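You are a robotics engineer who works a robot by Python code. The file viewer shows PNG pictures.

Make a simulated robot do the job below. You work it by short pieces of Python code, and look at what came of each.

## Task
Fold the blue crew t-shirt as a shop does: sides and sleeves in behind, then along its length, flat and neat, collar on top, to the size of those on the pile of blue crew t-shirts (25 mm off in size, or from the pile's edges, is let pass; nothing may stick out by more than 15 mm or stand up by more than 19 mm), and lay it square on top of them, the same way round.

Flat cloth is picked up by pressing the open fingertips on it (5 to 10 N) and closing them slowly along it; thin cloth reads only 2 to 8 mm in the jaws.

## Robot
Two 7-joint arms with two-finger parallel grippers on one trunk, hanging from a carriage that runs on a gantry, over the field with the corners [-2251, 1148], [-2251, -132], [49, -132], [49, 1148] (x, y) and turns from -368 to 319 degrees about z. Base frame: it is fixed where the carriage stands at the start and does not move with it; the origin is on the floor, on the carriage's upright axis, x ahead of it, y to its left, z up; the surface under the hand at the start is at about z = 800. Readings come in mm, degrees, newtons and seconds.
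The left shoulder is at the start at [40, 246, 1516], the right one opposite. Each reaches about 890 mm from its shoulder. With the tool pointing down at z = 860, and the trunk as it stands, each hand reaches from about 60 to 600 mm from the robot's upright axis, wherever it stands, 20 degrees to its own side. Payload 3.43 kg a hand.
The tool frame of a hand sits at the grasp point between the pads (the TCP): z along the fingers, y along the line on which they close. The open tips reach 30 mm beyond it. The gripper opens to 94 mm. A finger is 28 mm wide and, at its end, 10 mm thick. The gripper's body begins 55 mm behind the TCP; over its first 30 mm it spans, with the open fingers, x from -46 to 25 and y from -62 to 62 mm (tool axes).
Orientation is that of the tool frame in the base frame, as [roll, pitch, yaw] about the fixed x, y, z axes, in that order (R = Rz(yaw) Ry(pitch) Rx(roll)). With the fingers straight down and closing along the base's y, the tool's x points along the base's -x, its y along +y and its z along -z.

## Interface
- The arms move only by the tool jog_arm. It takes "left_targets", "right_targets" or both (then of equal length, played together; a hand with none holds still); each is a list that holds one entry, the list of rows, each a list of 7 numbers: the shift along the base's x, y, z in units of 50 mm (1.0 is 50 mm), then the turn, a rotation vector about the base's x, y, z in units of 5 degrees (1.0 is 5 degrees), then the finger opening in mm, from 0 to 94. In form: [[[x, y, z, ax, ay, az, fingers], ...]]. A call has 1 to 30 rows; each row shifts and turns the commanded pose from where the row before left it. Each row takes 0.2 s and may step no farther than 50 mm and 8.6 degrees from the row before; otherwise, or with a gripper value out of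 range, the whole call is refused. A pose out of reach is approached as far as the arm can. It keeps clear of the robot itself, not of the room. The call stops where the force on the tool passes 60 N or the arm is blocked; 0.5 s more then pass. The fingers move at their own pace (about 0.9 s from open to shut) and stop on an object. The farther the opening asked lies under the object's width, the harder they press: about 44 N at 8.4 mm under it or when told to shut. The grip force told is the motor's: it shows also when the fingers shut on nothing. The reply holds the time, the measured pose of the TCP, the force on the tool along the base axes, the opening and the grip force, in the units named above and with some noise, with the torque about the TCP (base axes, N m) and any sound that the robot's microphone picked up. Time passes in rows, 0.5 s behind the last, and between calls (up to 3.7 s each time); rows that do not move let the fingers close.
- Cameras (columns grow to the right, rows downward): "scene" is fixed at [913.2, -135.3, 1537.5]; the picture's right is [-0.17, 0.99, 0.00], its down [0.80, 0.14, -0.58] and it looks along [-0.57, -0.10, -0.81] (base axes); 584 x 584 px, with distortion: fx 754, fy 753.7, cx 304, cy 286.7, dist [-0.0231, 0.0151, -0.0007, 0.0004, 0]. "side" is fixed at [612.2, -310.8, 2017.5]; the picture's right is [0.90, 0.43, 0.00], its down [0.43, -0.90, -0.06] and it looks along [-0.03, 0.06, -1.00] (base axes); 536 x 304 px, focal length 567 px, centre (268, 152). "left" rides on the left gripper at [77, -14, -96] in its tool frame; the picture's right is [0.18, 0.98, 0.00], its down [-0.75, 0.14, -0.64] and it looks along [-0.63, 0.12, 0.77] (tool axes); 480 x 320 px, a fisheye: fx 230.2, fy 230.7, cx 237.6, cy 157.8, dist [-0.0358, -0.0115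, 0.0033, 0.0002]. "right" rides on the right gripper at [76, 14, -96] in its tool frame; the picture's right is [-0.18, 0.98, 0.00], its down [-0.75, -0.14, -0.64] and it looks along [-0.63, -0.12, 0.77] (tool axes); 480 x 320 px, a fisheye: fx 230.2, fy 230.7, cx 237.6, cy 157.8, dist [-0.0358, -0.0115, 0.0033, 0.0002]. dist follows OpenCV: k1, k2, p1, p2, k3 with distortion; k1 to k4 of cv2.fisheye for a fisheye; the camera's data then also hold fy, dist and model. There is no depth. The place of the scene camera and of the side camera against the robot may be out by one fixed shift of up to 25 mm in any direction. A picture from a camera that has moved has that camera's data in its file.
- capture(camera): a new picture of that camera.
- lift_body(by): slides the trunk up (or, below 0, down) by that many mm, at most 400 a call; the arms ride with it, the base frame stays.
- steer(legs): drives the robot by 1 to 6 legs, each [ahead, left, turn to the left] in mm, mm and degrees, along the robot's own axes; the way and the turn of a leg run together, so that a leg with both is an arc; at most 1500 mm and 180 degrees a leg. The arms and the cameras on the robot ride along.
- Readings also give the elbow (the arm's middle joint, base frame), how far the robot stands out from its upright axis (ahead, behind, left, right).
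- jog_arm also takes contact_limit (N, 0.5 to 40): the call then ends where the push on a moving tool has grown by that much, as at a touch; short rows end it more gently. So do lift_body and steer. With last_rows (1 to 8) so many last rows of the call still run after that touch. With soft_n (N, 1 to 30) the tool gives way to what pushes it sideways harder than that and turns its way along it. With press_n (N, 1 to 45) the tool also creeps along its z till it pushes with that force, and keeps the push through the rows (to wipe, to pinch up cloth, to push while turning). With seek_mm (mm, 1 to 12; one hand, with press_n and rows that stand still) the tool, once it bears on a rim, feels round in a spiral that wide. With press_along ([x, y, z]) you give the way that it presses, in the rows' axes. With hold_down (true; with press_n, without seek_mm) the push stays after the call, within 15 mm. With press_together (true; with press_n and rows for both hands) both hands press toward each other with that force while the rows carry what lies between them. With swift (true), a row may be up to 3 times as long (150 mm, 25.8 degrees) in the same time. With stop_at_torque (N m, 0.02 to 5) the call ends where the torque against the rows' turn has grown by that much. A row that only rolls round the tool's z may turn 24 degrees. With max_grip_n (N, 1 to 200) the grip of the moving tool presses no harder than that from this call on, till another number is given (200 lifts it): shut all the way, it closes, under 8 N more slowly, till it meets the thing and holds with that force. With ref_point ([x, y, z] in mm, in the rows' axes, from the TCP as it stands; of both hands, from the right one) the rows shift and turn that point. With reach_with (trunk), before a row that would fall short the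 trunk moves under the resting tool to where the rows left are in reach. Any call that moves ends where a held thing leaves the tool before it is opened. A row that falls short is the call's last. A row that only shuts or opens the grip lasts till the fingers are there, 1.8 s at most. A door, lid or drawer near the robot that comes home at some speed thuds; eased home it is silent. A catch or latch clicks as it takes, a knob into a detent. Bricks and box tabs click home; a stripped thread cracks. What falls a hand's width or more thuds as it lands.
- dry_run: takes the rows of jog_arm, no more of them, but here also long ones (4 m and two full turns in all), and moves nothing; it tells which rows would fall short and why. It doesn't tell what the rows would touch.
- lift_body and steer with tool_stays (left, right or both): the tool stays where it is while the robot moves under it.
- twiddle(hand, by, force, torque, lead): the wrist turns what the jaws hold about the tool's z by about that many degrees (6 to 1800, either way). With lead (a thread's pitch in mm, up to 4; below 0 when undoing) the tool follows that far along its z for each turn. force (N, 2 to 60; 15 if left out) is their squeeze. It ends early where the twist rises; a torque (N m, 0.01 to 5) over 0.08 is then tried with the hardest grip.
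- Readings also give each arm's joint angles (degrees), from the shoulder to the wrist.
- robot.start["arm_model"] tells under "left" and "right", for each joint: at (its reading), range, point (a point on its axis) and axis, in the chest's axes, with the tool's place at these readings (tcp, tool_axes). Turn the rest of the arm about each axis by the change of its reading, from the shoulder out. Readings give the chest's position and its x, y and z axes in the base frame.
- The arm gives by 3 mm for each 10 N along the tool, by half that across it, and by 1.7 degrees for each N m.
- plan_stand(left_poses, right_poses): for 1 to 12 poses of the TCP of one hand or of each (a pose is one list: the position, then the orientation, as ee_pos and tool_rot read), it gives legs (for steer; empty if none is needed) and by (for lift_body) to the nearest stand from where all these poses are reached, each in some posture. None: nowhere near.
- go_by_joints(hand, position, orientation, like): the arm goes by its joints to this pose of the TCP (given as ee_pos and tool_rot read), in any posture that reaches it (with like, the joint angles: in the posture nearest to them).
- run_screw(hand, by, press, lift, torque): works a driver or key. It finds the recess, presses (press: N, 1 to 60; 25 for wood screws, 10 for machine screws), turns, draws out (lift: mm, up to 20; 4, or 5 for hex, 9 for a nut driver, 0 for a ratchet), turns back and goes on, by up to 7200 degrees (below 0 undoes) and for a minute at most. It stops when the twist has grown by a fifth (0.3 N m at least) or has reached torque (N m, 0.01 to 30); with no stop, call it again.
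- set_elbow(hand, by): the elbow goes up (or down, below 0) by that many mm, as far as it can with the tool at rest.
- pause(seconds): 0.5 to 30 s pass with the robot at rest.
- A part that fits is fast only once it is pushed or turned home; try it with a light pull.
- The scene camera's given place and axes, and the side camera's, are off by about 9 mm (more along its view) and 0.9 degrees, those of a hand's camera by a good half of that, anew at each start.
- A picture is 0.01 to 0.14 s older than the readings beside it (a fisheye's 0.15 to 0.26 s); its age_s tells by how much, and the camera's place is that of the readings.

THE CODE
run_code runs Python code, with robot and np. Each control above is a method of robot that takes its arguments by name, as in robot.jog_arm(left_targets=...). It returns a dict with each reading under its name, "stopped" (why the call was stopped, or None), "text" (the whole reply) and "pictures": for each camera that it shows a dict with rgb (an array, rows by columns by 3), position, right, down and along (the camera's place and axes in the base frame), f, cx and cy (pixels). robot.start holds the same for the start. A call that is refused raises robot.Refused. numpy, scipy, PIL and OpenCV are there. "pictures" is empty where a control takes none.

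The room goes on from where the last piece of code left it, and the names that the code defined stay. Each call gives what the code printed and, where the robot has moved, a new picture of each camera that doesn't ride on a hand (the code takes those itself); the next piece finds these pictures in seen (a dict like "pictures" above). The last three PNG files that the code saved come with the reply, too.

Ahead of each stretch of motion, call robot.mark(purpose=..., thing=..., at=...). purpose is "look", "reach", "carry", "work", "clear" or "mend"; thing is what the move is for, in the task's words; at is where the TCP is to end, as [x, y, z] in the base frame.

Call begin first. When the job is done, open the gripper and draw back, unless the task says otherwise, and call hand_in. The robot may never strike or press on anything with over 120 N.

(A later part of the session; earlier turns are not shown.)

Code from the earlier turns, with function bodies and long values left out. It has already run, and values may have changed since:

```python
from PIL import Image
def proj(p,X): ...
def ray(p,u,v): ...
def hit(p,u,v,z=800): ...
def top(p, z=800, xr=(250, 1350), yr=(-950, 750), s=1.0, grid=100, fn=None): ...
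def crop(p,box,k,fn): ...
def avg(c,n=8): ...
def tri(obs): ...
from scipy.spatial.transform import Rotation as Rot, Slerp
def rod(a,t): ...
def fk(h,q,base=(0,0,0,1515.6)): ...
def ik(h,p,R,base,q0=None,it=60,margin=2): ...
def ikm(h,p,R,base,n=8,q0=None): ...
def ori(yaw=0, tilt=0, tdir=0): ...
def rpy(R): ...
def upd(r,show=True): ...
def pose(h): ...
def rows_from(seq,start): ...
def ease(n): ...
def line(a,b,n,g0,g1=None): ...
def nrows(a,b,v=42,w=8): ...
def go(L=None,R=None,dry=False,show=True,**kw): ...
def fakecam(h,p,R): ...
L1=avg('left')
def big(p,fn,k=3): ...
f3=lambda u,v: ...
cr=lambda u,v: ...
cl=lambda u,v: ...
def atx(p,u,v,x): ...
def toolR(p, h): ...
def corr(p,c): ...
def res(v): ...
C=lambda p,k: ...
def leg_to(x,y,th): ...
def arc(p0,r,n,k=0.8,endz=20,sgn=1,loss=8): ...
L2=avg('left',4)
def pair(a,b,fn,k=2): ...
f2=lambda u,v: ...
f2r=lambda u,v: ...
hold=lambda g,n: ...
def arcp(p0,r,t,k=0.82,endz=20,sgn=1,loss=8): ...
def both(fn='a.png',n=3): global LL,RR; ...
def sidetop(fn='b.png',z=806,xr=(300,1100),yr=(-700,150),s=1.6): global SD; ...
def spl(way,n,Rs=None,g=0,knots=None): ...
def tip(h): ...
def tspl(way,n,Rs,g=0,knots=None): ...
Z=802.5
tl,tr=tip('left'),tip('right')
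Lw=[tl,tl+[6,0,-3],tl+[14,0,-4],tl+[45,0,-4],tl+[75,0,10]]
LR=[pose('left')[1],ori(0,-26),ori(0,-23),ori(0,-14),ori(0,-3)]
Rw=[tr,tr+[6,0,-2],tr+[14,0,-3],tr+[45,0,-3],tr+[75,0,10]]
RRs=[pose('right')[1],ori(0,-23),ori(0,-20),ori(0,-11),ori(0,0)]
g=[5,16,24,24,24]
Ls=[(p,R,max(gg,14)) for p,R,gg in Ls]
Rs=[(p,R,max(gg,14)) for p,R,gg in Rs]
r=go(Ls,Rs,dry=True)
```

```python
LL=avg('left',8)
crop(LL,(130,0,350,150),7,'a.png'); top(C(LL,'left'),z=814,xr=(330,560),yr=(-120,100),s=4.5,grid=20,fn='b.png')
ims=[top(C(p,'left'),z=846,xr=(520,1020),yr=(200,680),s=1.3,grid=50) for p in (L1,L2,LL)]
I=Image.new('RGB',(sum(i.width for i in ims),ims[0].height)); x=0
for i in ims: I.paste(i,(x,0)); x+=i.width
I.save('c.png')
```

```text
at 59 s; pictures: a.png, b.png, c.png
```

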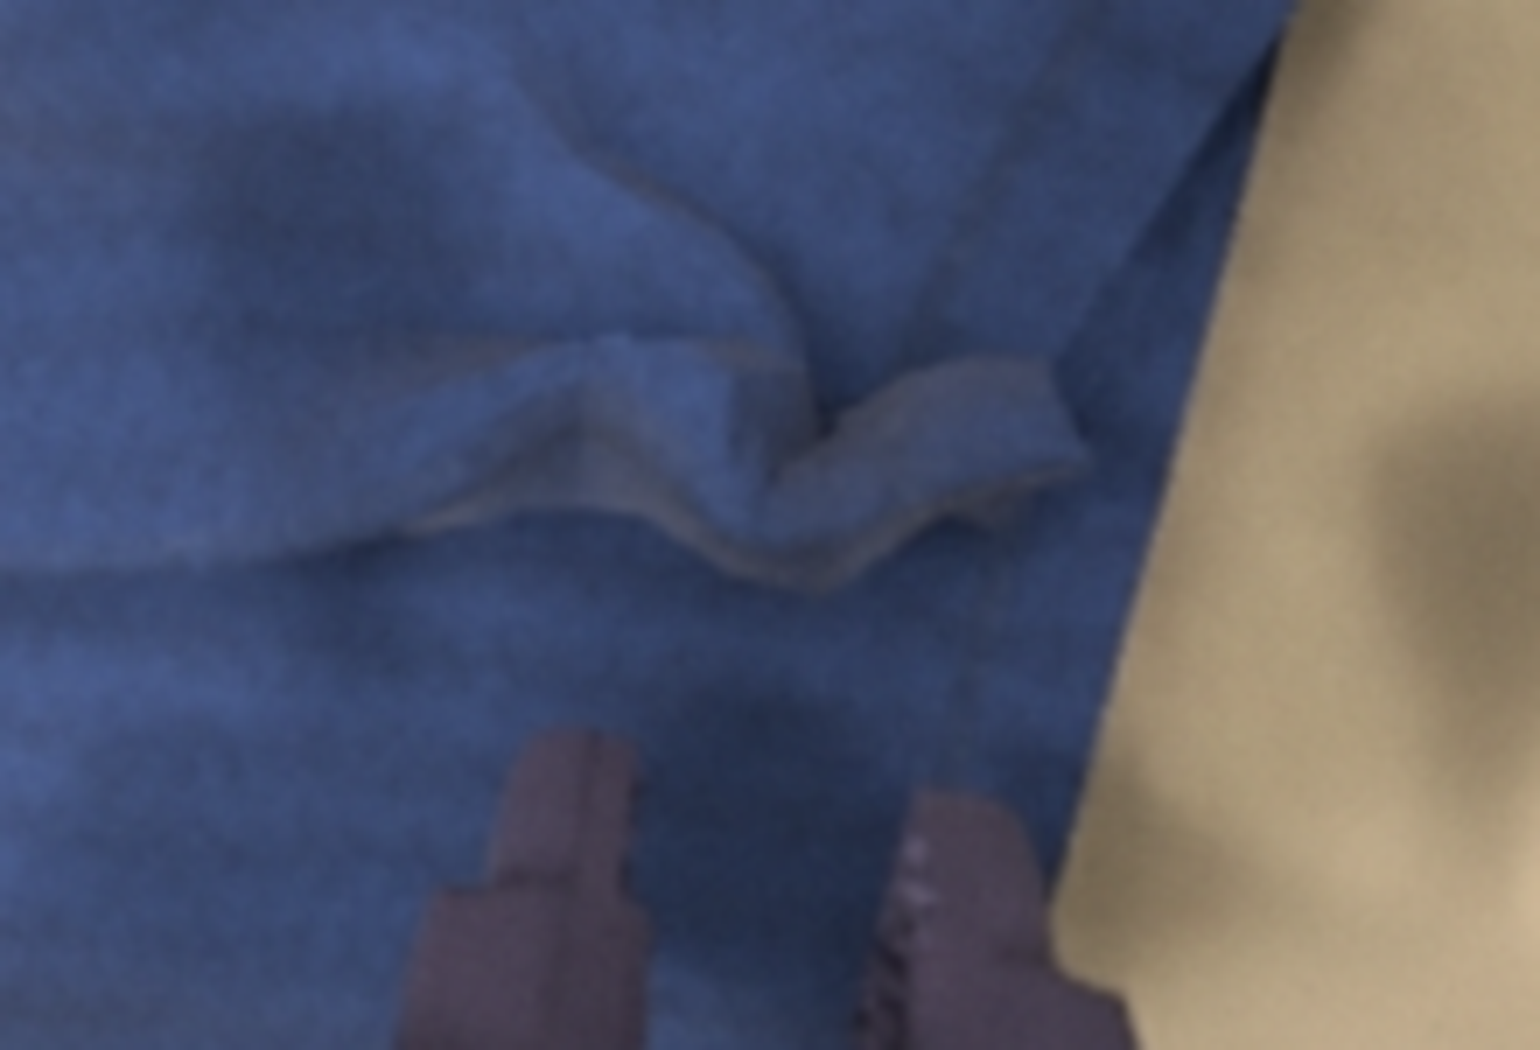

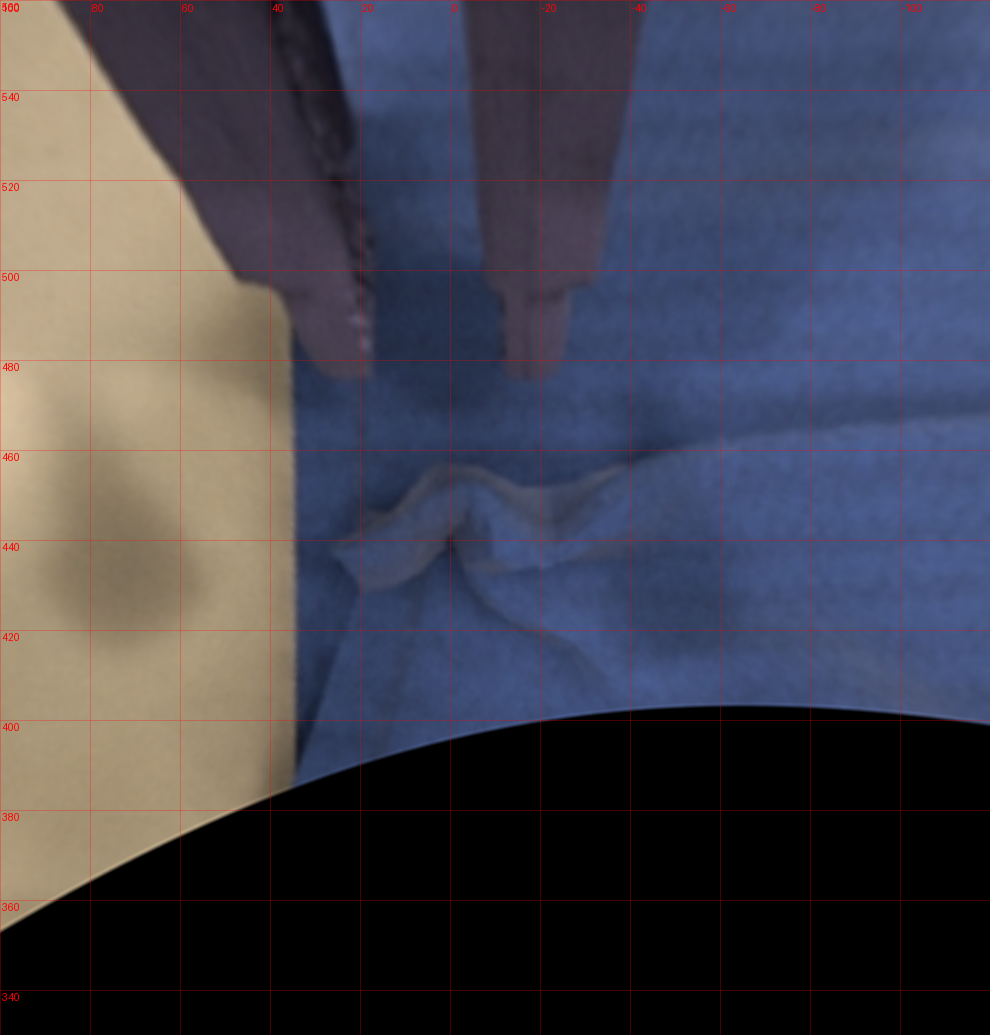

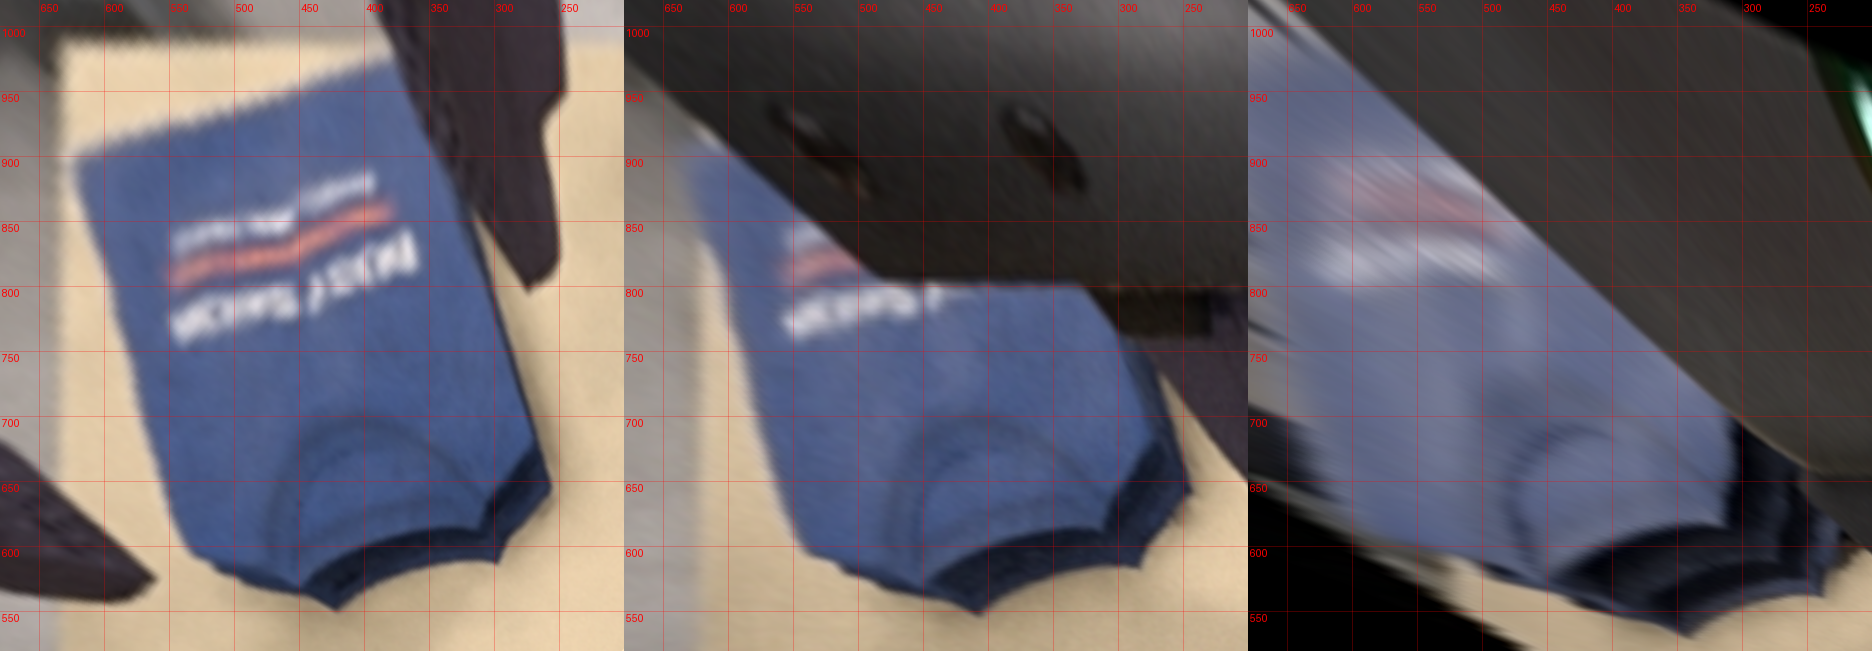

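```python
robot.mark(purpose='work',thing='hem corner of the blue t-shirt, smoothed flat',at=[480,10,842])
Lw=[tip('left'),(440,-6,845),(402,-8,828),(402,-8,811),(435,-2,810),(468,8,810),(490,10,822),(505,10,845)]
Ls=tspl(Lw,22,[pose('left')[1]]+[ori()]*7,[24,20,18,18,24,34,34,34])
go(Ls,None); both(); 
```

```text
t 63.9 stopped None base [44.9, -125.7, 12.3] chest [46.9, -128.0, 1450.9]
  left [505.0, 10.0, 874.6] [180.0, 0.1, -179.9] F [-1.1, -0.8, -0.1] w 33.1 0.1 elb [337.0, 173.0, 1304.0] q [66.7, 2.6, -115.5, 56.8, -55.6, -6.2, 135.7]
  right [617.7, -481.4, 862.9] [-179.9, 0.2, 179.8] F [-2.0, 0.5, -1.7] w 24.5 0.1 elb [406.0, -523.0, 1319.0] q [62.0, 44.4, -108.4, 52.9, -47.3, 4.9, 116.3]
at 64 s; pictures: scene, side, a.png
```

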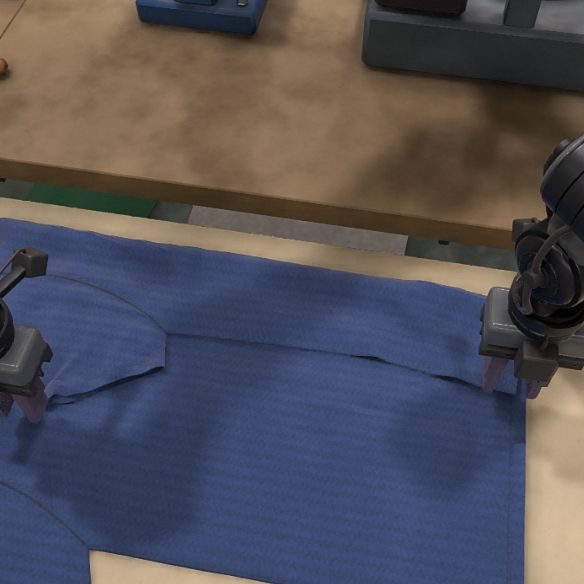

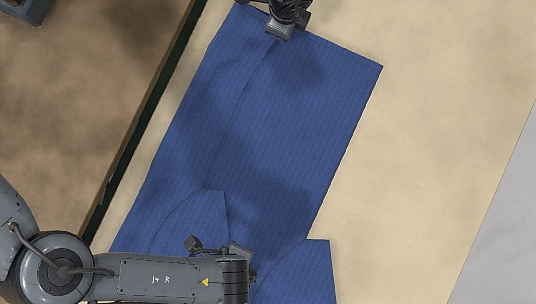

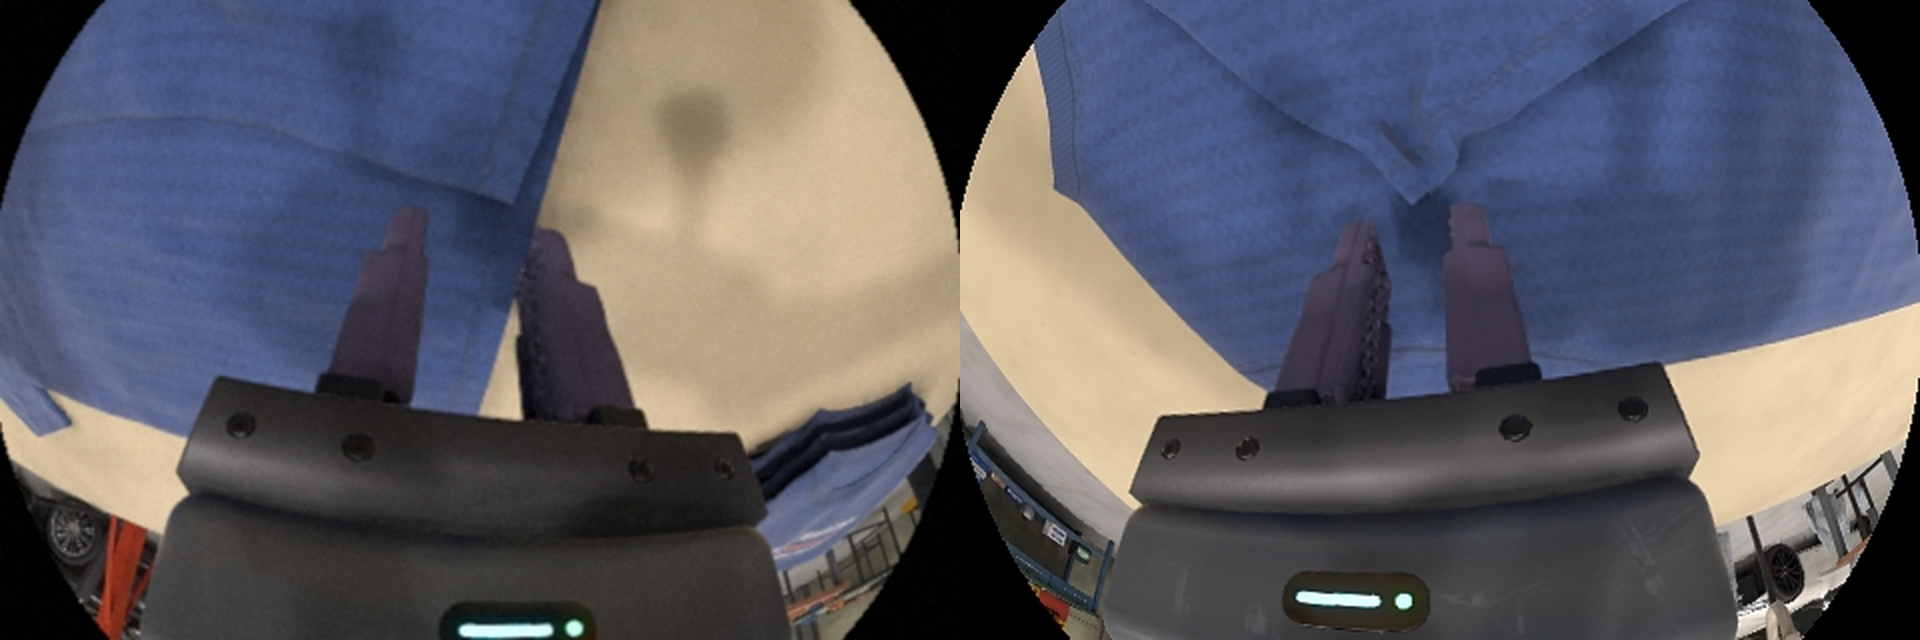

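```python
robot.mark(purpose='reach',thing='far hem corner and far sleeve of the blue t-shirt',at=[712,8,836])
tL,tR=18,25
Lw=[tip('left'),(600,9,920),(718,8,830+150)]; Rw=[tip('right'),(720,-484,920),(832,-486,832+150)]
Ls=tspl(Lw,11,[ori(),ori(0,8),ori(0,tL)],36); Rs=tspl(Rw,11,[ori(),ori(0,12),ori(0,tR)],[26,38,38])
extraL=tspl([(721,8,806+150),(721,8,805+150)],1,[ori(0,tL)]*2,36); extraR=tspl([(838,-486,808+150),(838,-486,807+150)],1,[ori(0,tR)]*2,36)
r=go(Ls+extraL,Rs+extraR,dry=True)
if 'every row' in r['text']:
    go(Ls,Rs); sidetop(); both('c.png')
    r=upd(robot.lift_body(by=-150)); both()
```

```text
left hand would fall short: row 12 (row 12: joint 3 at its end (1 is at the shoulder); short by 9.0 mm and 0.0 degrees; another posture of the arm reaches the last pose; with reach_with the robot looks for a place from which the rows are in reach)
at 64 s; pictures: scene, side
```

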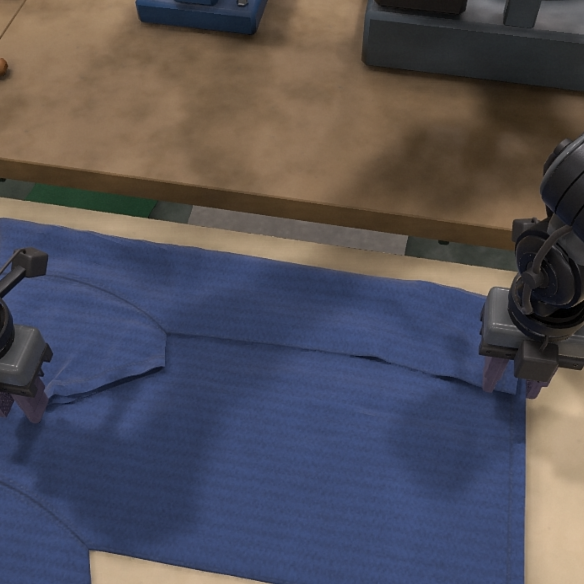

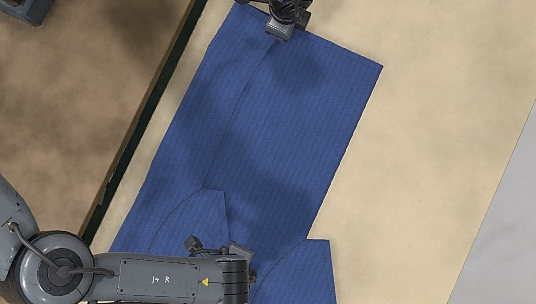

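```python
tL,tR=25,29
Ls=tspl(Lw,11,[ori(),ori(0,12),ori(0,tL)],36); Rs=tspl(Rw,11,[ori(),ori(0,14),ori(0,tR)],[26,38,38])
extraL=tspl([(721,8,806+150),(723,8,803+150)],1,[ori(0,tL)]*2,36); extraR=tspl([(838,-486,808+150),(840,-486,803+150)],1,[ori(0,tR)]*2,36)
r=go(Ls+extraL,Rs+extraR,dry=True)
if 'every row' in r['text']:
    go(Ls,Rs); sidetop(); both('c.png')
    r=upd(robot.lift_body(by=-150)); both()
```

```text
every row is in reach
t 66.7 stopped None base [44.9, -125.7, 12.3] chest [46.9, -128.0, 1451.4]
  left [705.4, 7.1, 1007.4] [179.9, 25.0, -180.0] F [-1.5, -1.3, 0.8] w 36.0 0.0 elb [362.0, 132.0, 1363.0] q [76.7, -5.1, -112.7, 39.3, -45.9, -7.5, 126.5]
  right [817.3, -486.2, 1008.1] [-179.9, 29.1, -179.7] F [-3.5, -0.3, -1.1] w 38.2 0.0 elb [431.0, -510.0, 1365.0] q [72.8, 42.8, -103.9, 43.6, -35.2, 0.0, 108.7]
t 69.2 stopped None base [44.9, -125.7, 12.3] chest [47.2, -128.0, 1300.7]
  left [706.7, 7.7, 858.2] [179.9, 25.1, -180.0] F [-0.3, -1.2, -0.3] w 36.0 0.0 elb [364.0, 130.0, 1216.0] q [77.7, -5.5, -115.5, 39.7, -45.2, -5.7, 128.8]
  right [817.7, -486.2, 859.1] [-179.9, 29.1, -179.7] F [-1.7, 0.0, -1.3] w 38.2 0.0 elb [432.0, -510.0, 1217.0] q [73.6, 42.9, -105.6, 44.1, -34.8, 0.5, 109.9]
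at 69 s; pictures: scene, side, b.png, c.png, a.png
```

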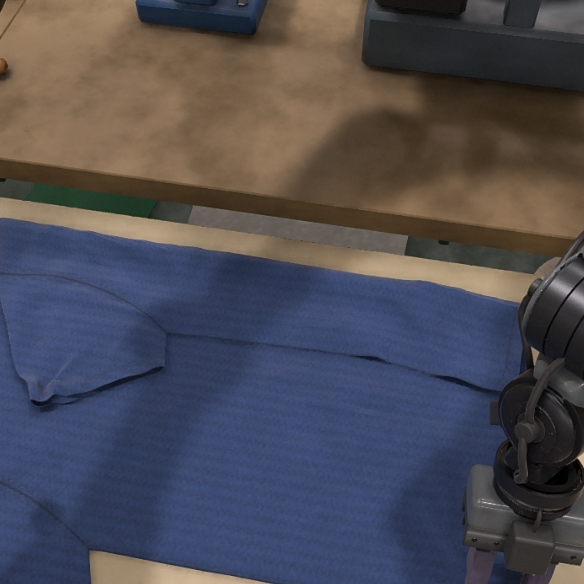

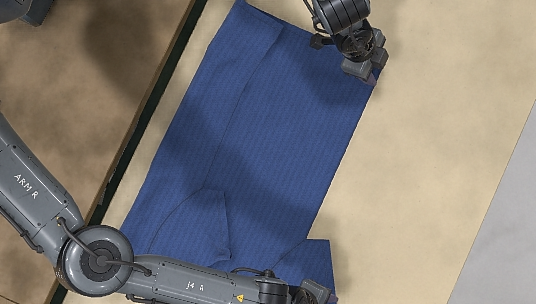

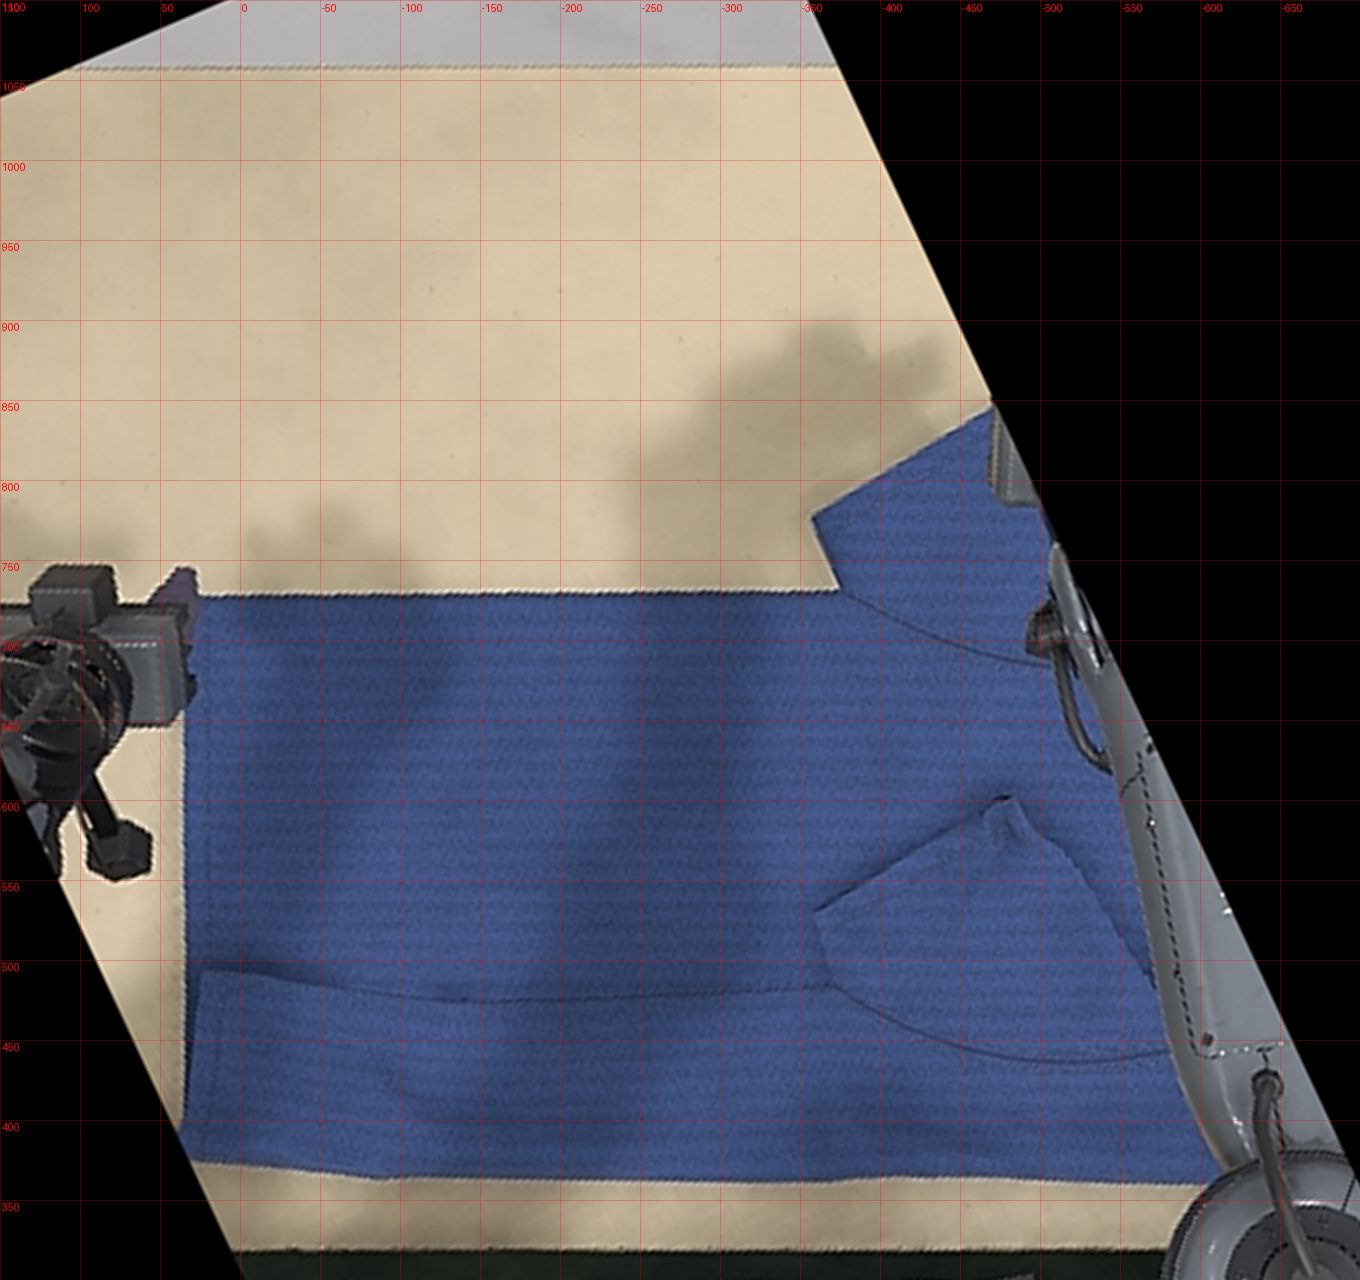

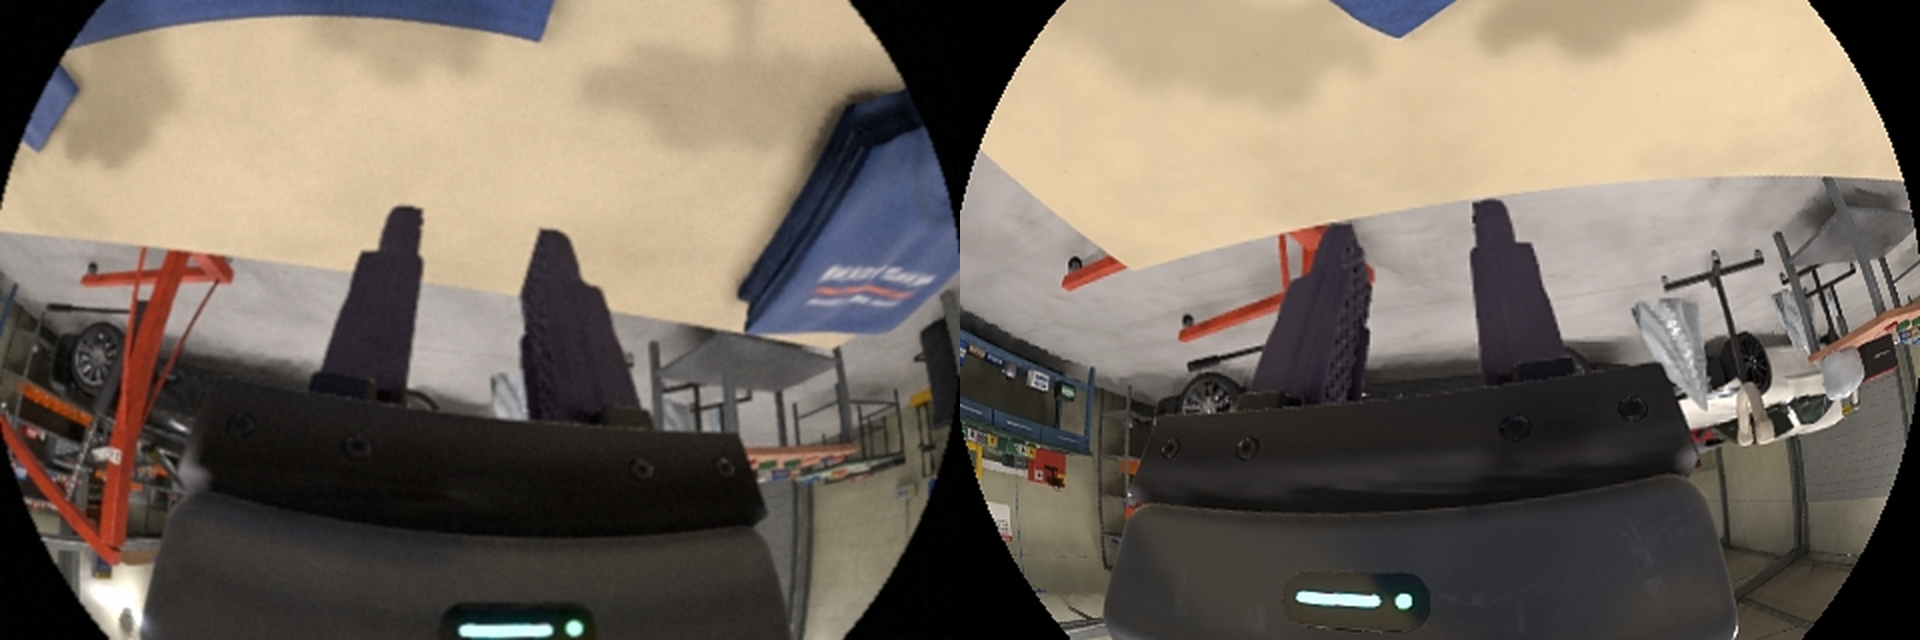

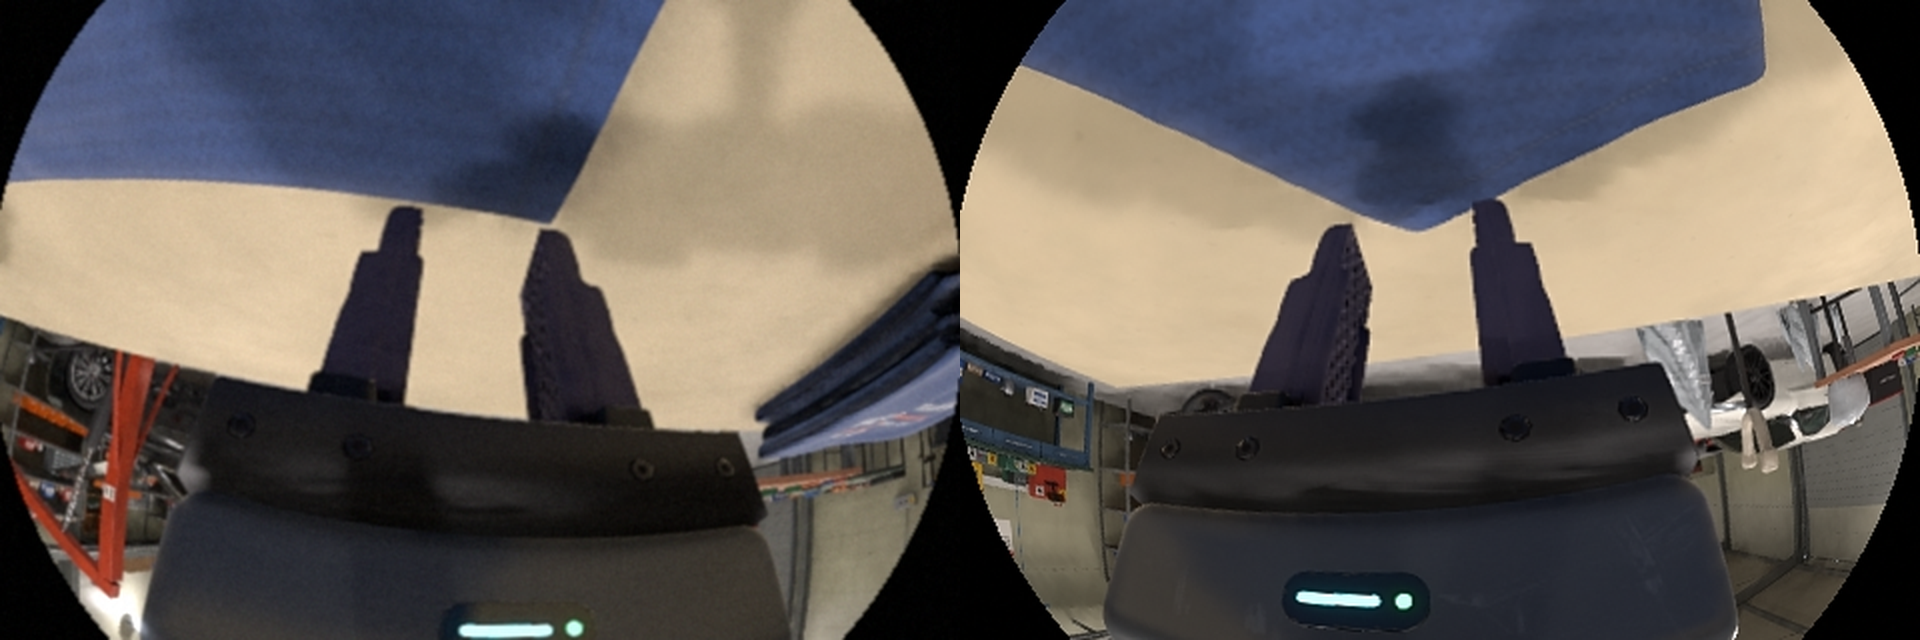

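```python
Lside=fakecam('left',np.array([705.4,7.1,1007.4]),Rot.from_euler('xyz',[179.9,25,-180],degrees=True).as_matrix())
Lside['rgb']=np.array(Image.open('c.png').convert('RGB').crop((0,0,960,640)).resize((480,320),Image.LANCZOS))
a=hit(C(LL,'left'),*f2(551,222),806); b=hit(C(RR,'right'),*f2r(1418,232),806); print(a,b)
def at_edge(x,y,z,t,yaw=0):
    R=ori(yaw,t); return (np.array([x,y,z])-14*R[:,0]-30*R[:,2],R)
Lt=at_edge(a[0]-20,a[1]-26,811,tL); Rt=at_edge(b[0]-37,b[1]+4,811,tR); print(Lt[0],Rt[0])
go(line(pose('left'),Lt,3,36),line(pose('right'),Rt,3,38))
r=upd(robot.jog_arm(left_targets=hold(36,7),right_targets=hold(38,7),press_n=7,press_along=[0,0,-1]))
for h in('left','right'): p,R=pose(h); print(h,'edge',p+30*R[:,2]+14*R[:,0])
both()
```

```text
[726.25  37.63 806.  ] [ 861.7  -490.62  806.  ]
[706.26  11.63 844.11] [ 822.4  -486.62  844.03]
t 70.1 stopped None base [44.9, -125.7, 12.3] chest [46.8, -128.0, 1300.7]
  left [704.6, 11.3, 843.3] [179.9, 25.0, 179.9] F [-1.1, -0.6, -0.3] w 36.0 0.0 elb [361.0, 127.0, 1206.0] q [75.9, -6.0, -116.0, 37.4, -43.8, -5.4, 127.5]
  right [821.0, -486.7, 843.1] [-179.9, 29.0, 179.9] F [-3.0, 0.1, -1.9] w 38.2 0.1 elb [435.0, -494.0, 1204.0] q [71.5, 39.7, -105.5, 38.2, -33.5, 2.6, 109.3]
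t 71.7 stopped None base [44.9, -125.7, 12.3] chest [48.0, -128.1, 1300.6]
  left [707.7, 11.7, 835.6] [179.7, 25.2, -180.0] F [-2.4, -0.1, 7.8] w 36.0 0.1 elb [359.0, 119.0, 1199.0] q [74.5, -7.2, -116.3, 34.3, -43.1, -4.8, 126.5]
  right [824.5, -486.9, 835.0] [-180.0, 29.3, 179.7] F [-1.8, -0.2, 3.7] w 38.2 0.1 elb [436.0, -485.0, 1196.0] q [70.1, 38.1, -105.2, 35.1, -32.5, 3.7, 108.8]
left edge [707.81  11.86 802.49]
right edge [ 826.97 -486.91  801.99]
at 72 s; pictures: scene, side, a.png
```

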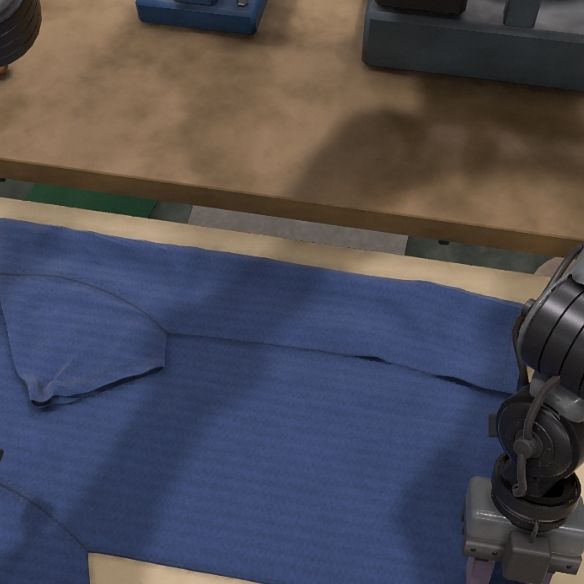

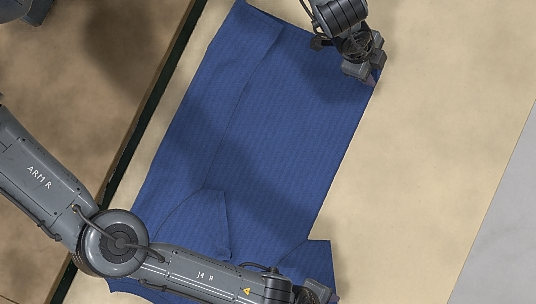

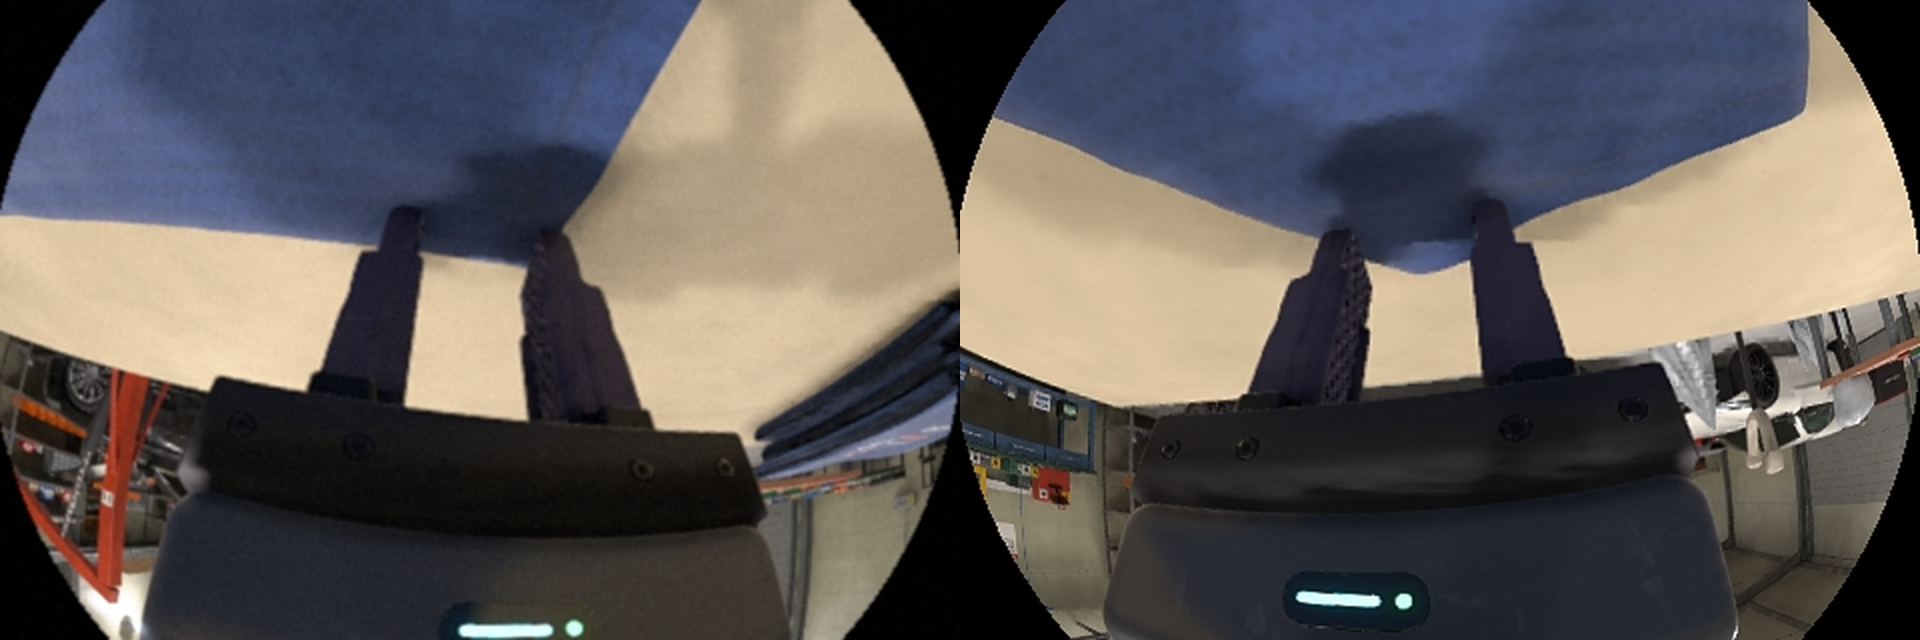

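```python
gs=[32,28,24,20,16,12,8,4,0,0]
Lr=[[0,-(1.9 if i<8 else 0)/50,0,0,0,0,float(g)] for i,g in enumerate(gs)]
Rr=[[0,(0.7 if i<8 else 0)/50,0,0,0,0,float(g)] for i,g in enumerate(gs)]
r=upd(robot.jog_arm(left_targets=[Lr],right_targets=[Rr],press_n=7,press_along=[0,0,-1]))
both(); print(tip('left'),tip('right'))
```

```text
t 78.7 stopped None base [44.9, -125.7, 12.3] chest [48.0, -128.2, 1300.7]
  left [708.5, -3.7, 835.6] [179.9, 25.0, -179.9] F [-1.6, -0.3, 6.1] w 3.6 43.8 elb [357.0, 101.0, 1195.0] q [73.6, -10.2, -115.8, 30.3, -43.9, -4.2, 125.7]
  right [824.5, -481.6, 834.9] [179.9, 29.3, 179.5] F [-2.8, -1.0, 7.3] w 3.2 14.3 elb [437.0, -484.0, 1196.0] q [70.0, 37.9, -104.6, 35.5, -32.8, 3.0, 109.1]
[721.18  -3.63 808.41] [ 839.18 -481.68  808.74]
at 79 s; pictures: scene, side, a.png
```

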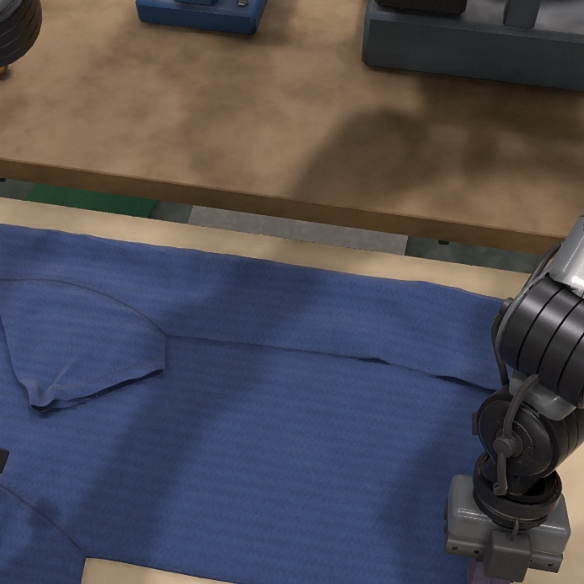

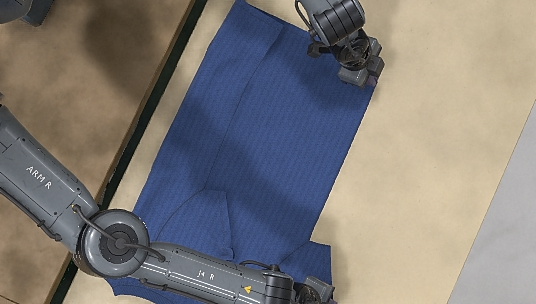

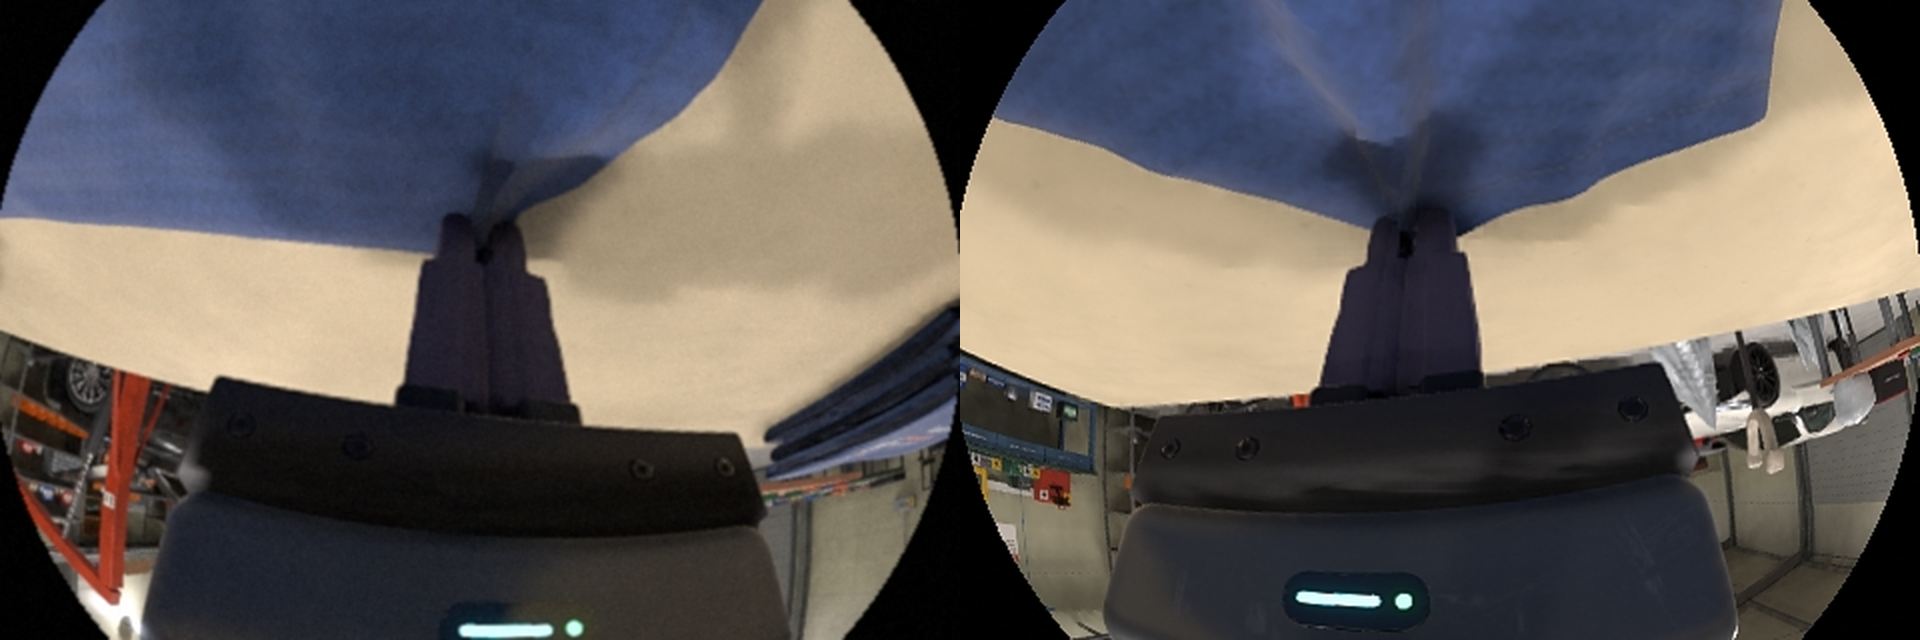

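```python
robot.mark(purpose='work',thing='far side and sleeve of the blue t-shirt',at=[452,-482,848])
Lw=[tip('left'),(697,-3,Z+40),(676,-3,Z+66),(660,-3,Z+63),(639,-3,Z+42),(617,-3,Z+20)]; LR=[pose('left')[1]]+[ori(0,t) for t in (28,34,39,43,45)]
Rw=[tip('right'),(760,-482,Z+92),(672,-482,Z+168),(612,-482,Z+163),(541,-482,Z+92),(469,-482,Z+20)]; RRs=[pose('right')[1]]+[ori(0,t) for t in (29,31,33,33,33)]
kn=[0,.22,.43,.56,.78,1]
Ls,Rs=tspl(Lw,28,LR,knots=kn),tspl(Rw,28,RRs,knots=kn)
print('L',min((p+30*R[:,2])[0]-((p+30*R[:,2])[2]-Z) for p,R,g in Ls),'R',min((p+30*R[:,2])[0]-((p+30*R[:,2])[2]-Z) for p,R,g in Rs))
r=go(Ls,Rs,dry=True)
if 'every row' in r['text']:
    go(Ls,Rs); both(); sidetop(xr=(300,800),s=2)
```

```text
L 594.7095650683912 R 438.97053157972607
every row is in reach
t 85.0 stopped None base [44.9, -125.7, 12.3] chest [47.2, -127.9, 1300.8]
  left [592.5, -2.9, 840.0] [-179.7, 44.9, 179.9] F [1.2, -0.2, 2.6] w 3.6 44.2 elb [342.0, 237.0, 1214.0] q [77.9, 12.6, -123.5, 86.5, -23.8, -47.0, 136.9]
  right [450.4, -481.1, 844.1] [-179.8, 32.5, -179.6] F [-1.4, 0.6, -0.3] w 3.2 13.4 elb [224.0, -688.0, 1275.0] q [58.5, 90.2, -117.5, 124.3, 1.2, -40.6, 99.2]
at 85 s; pictures: scene, side, a.png, b.png
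```

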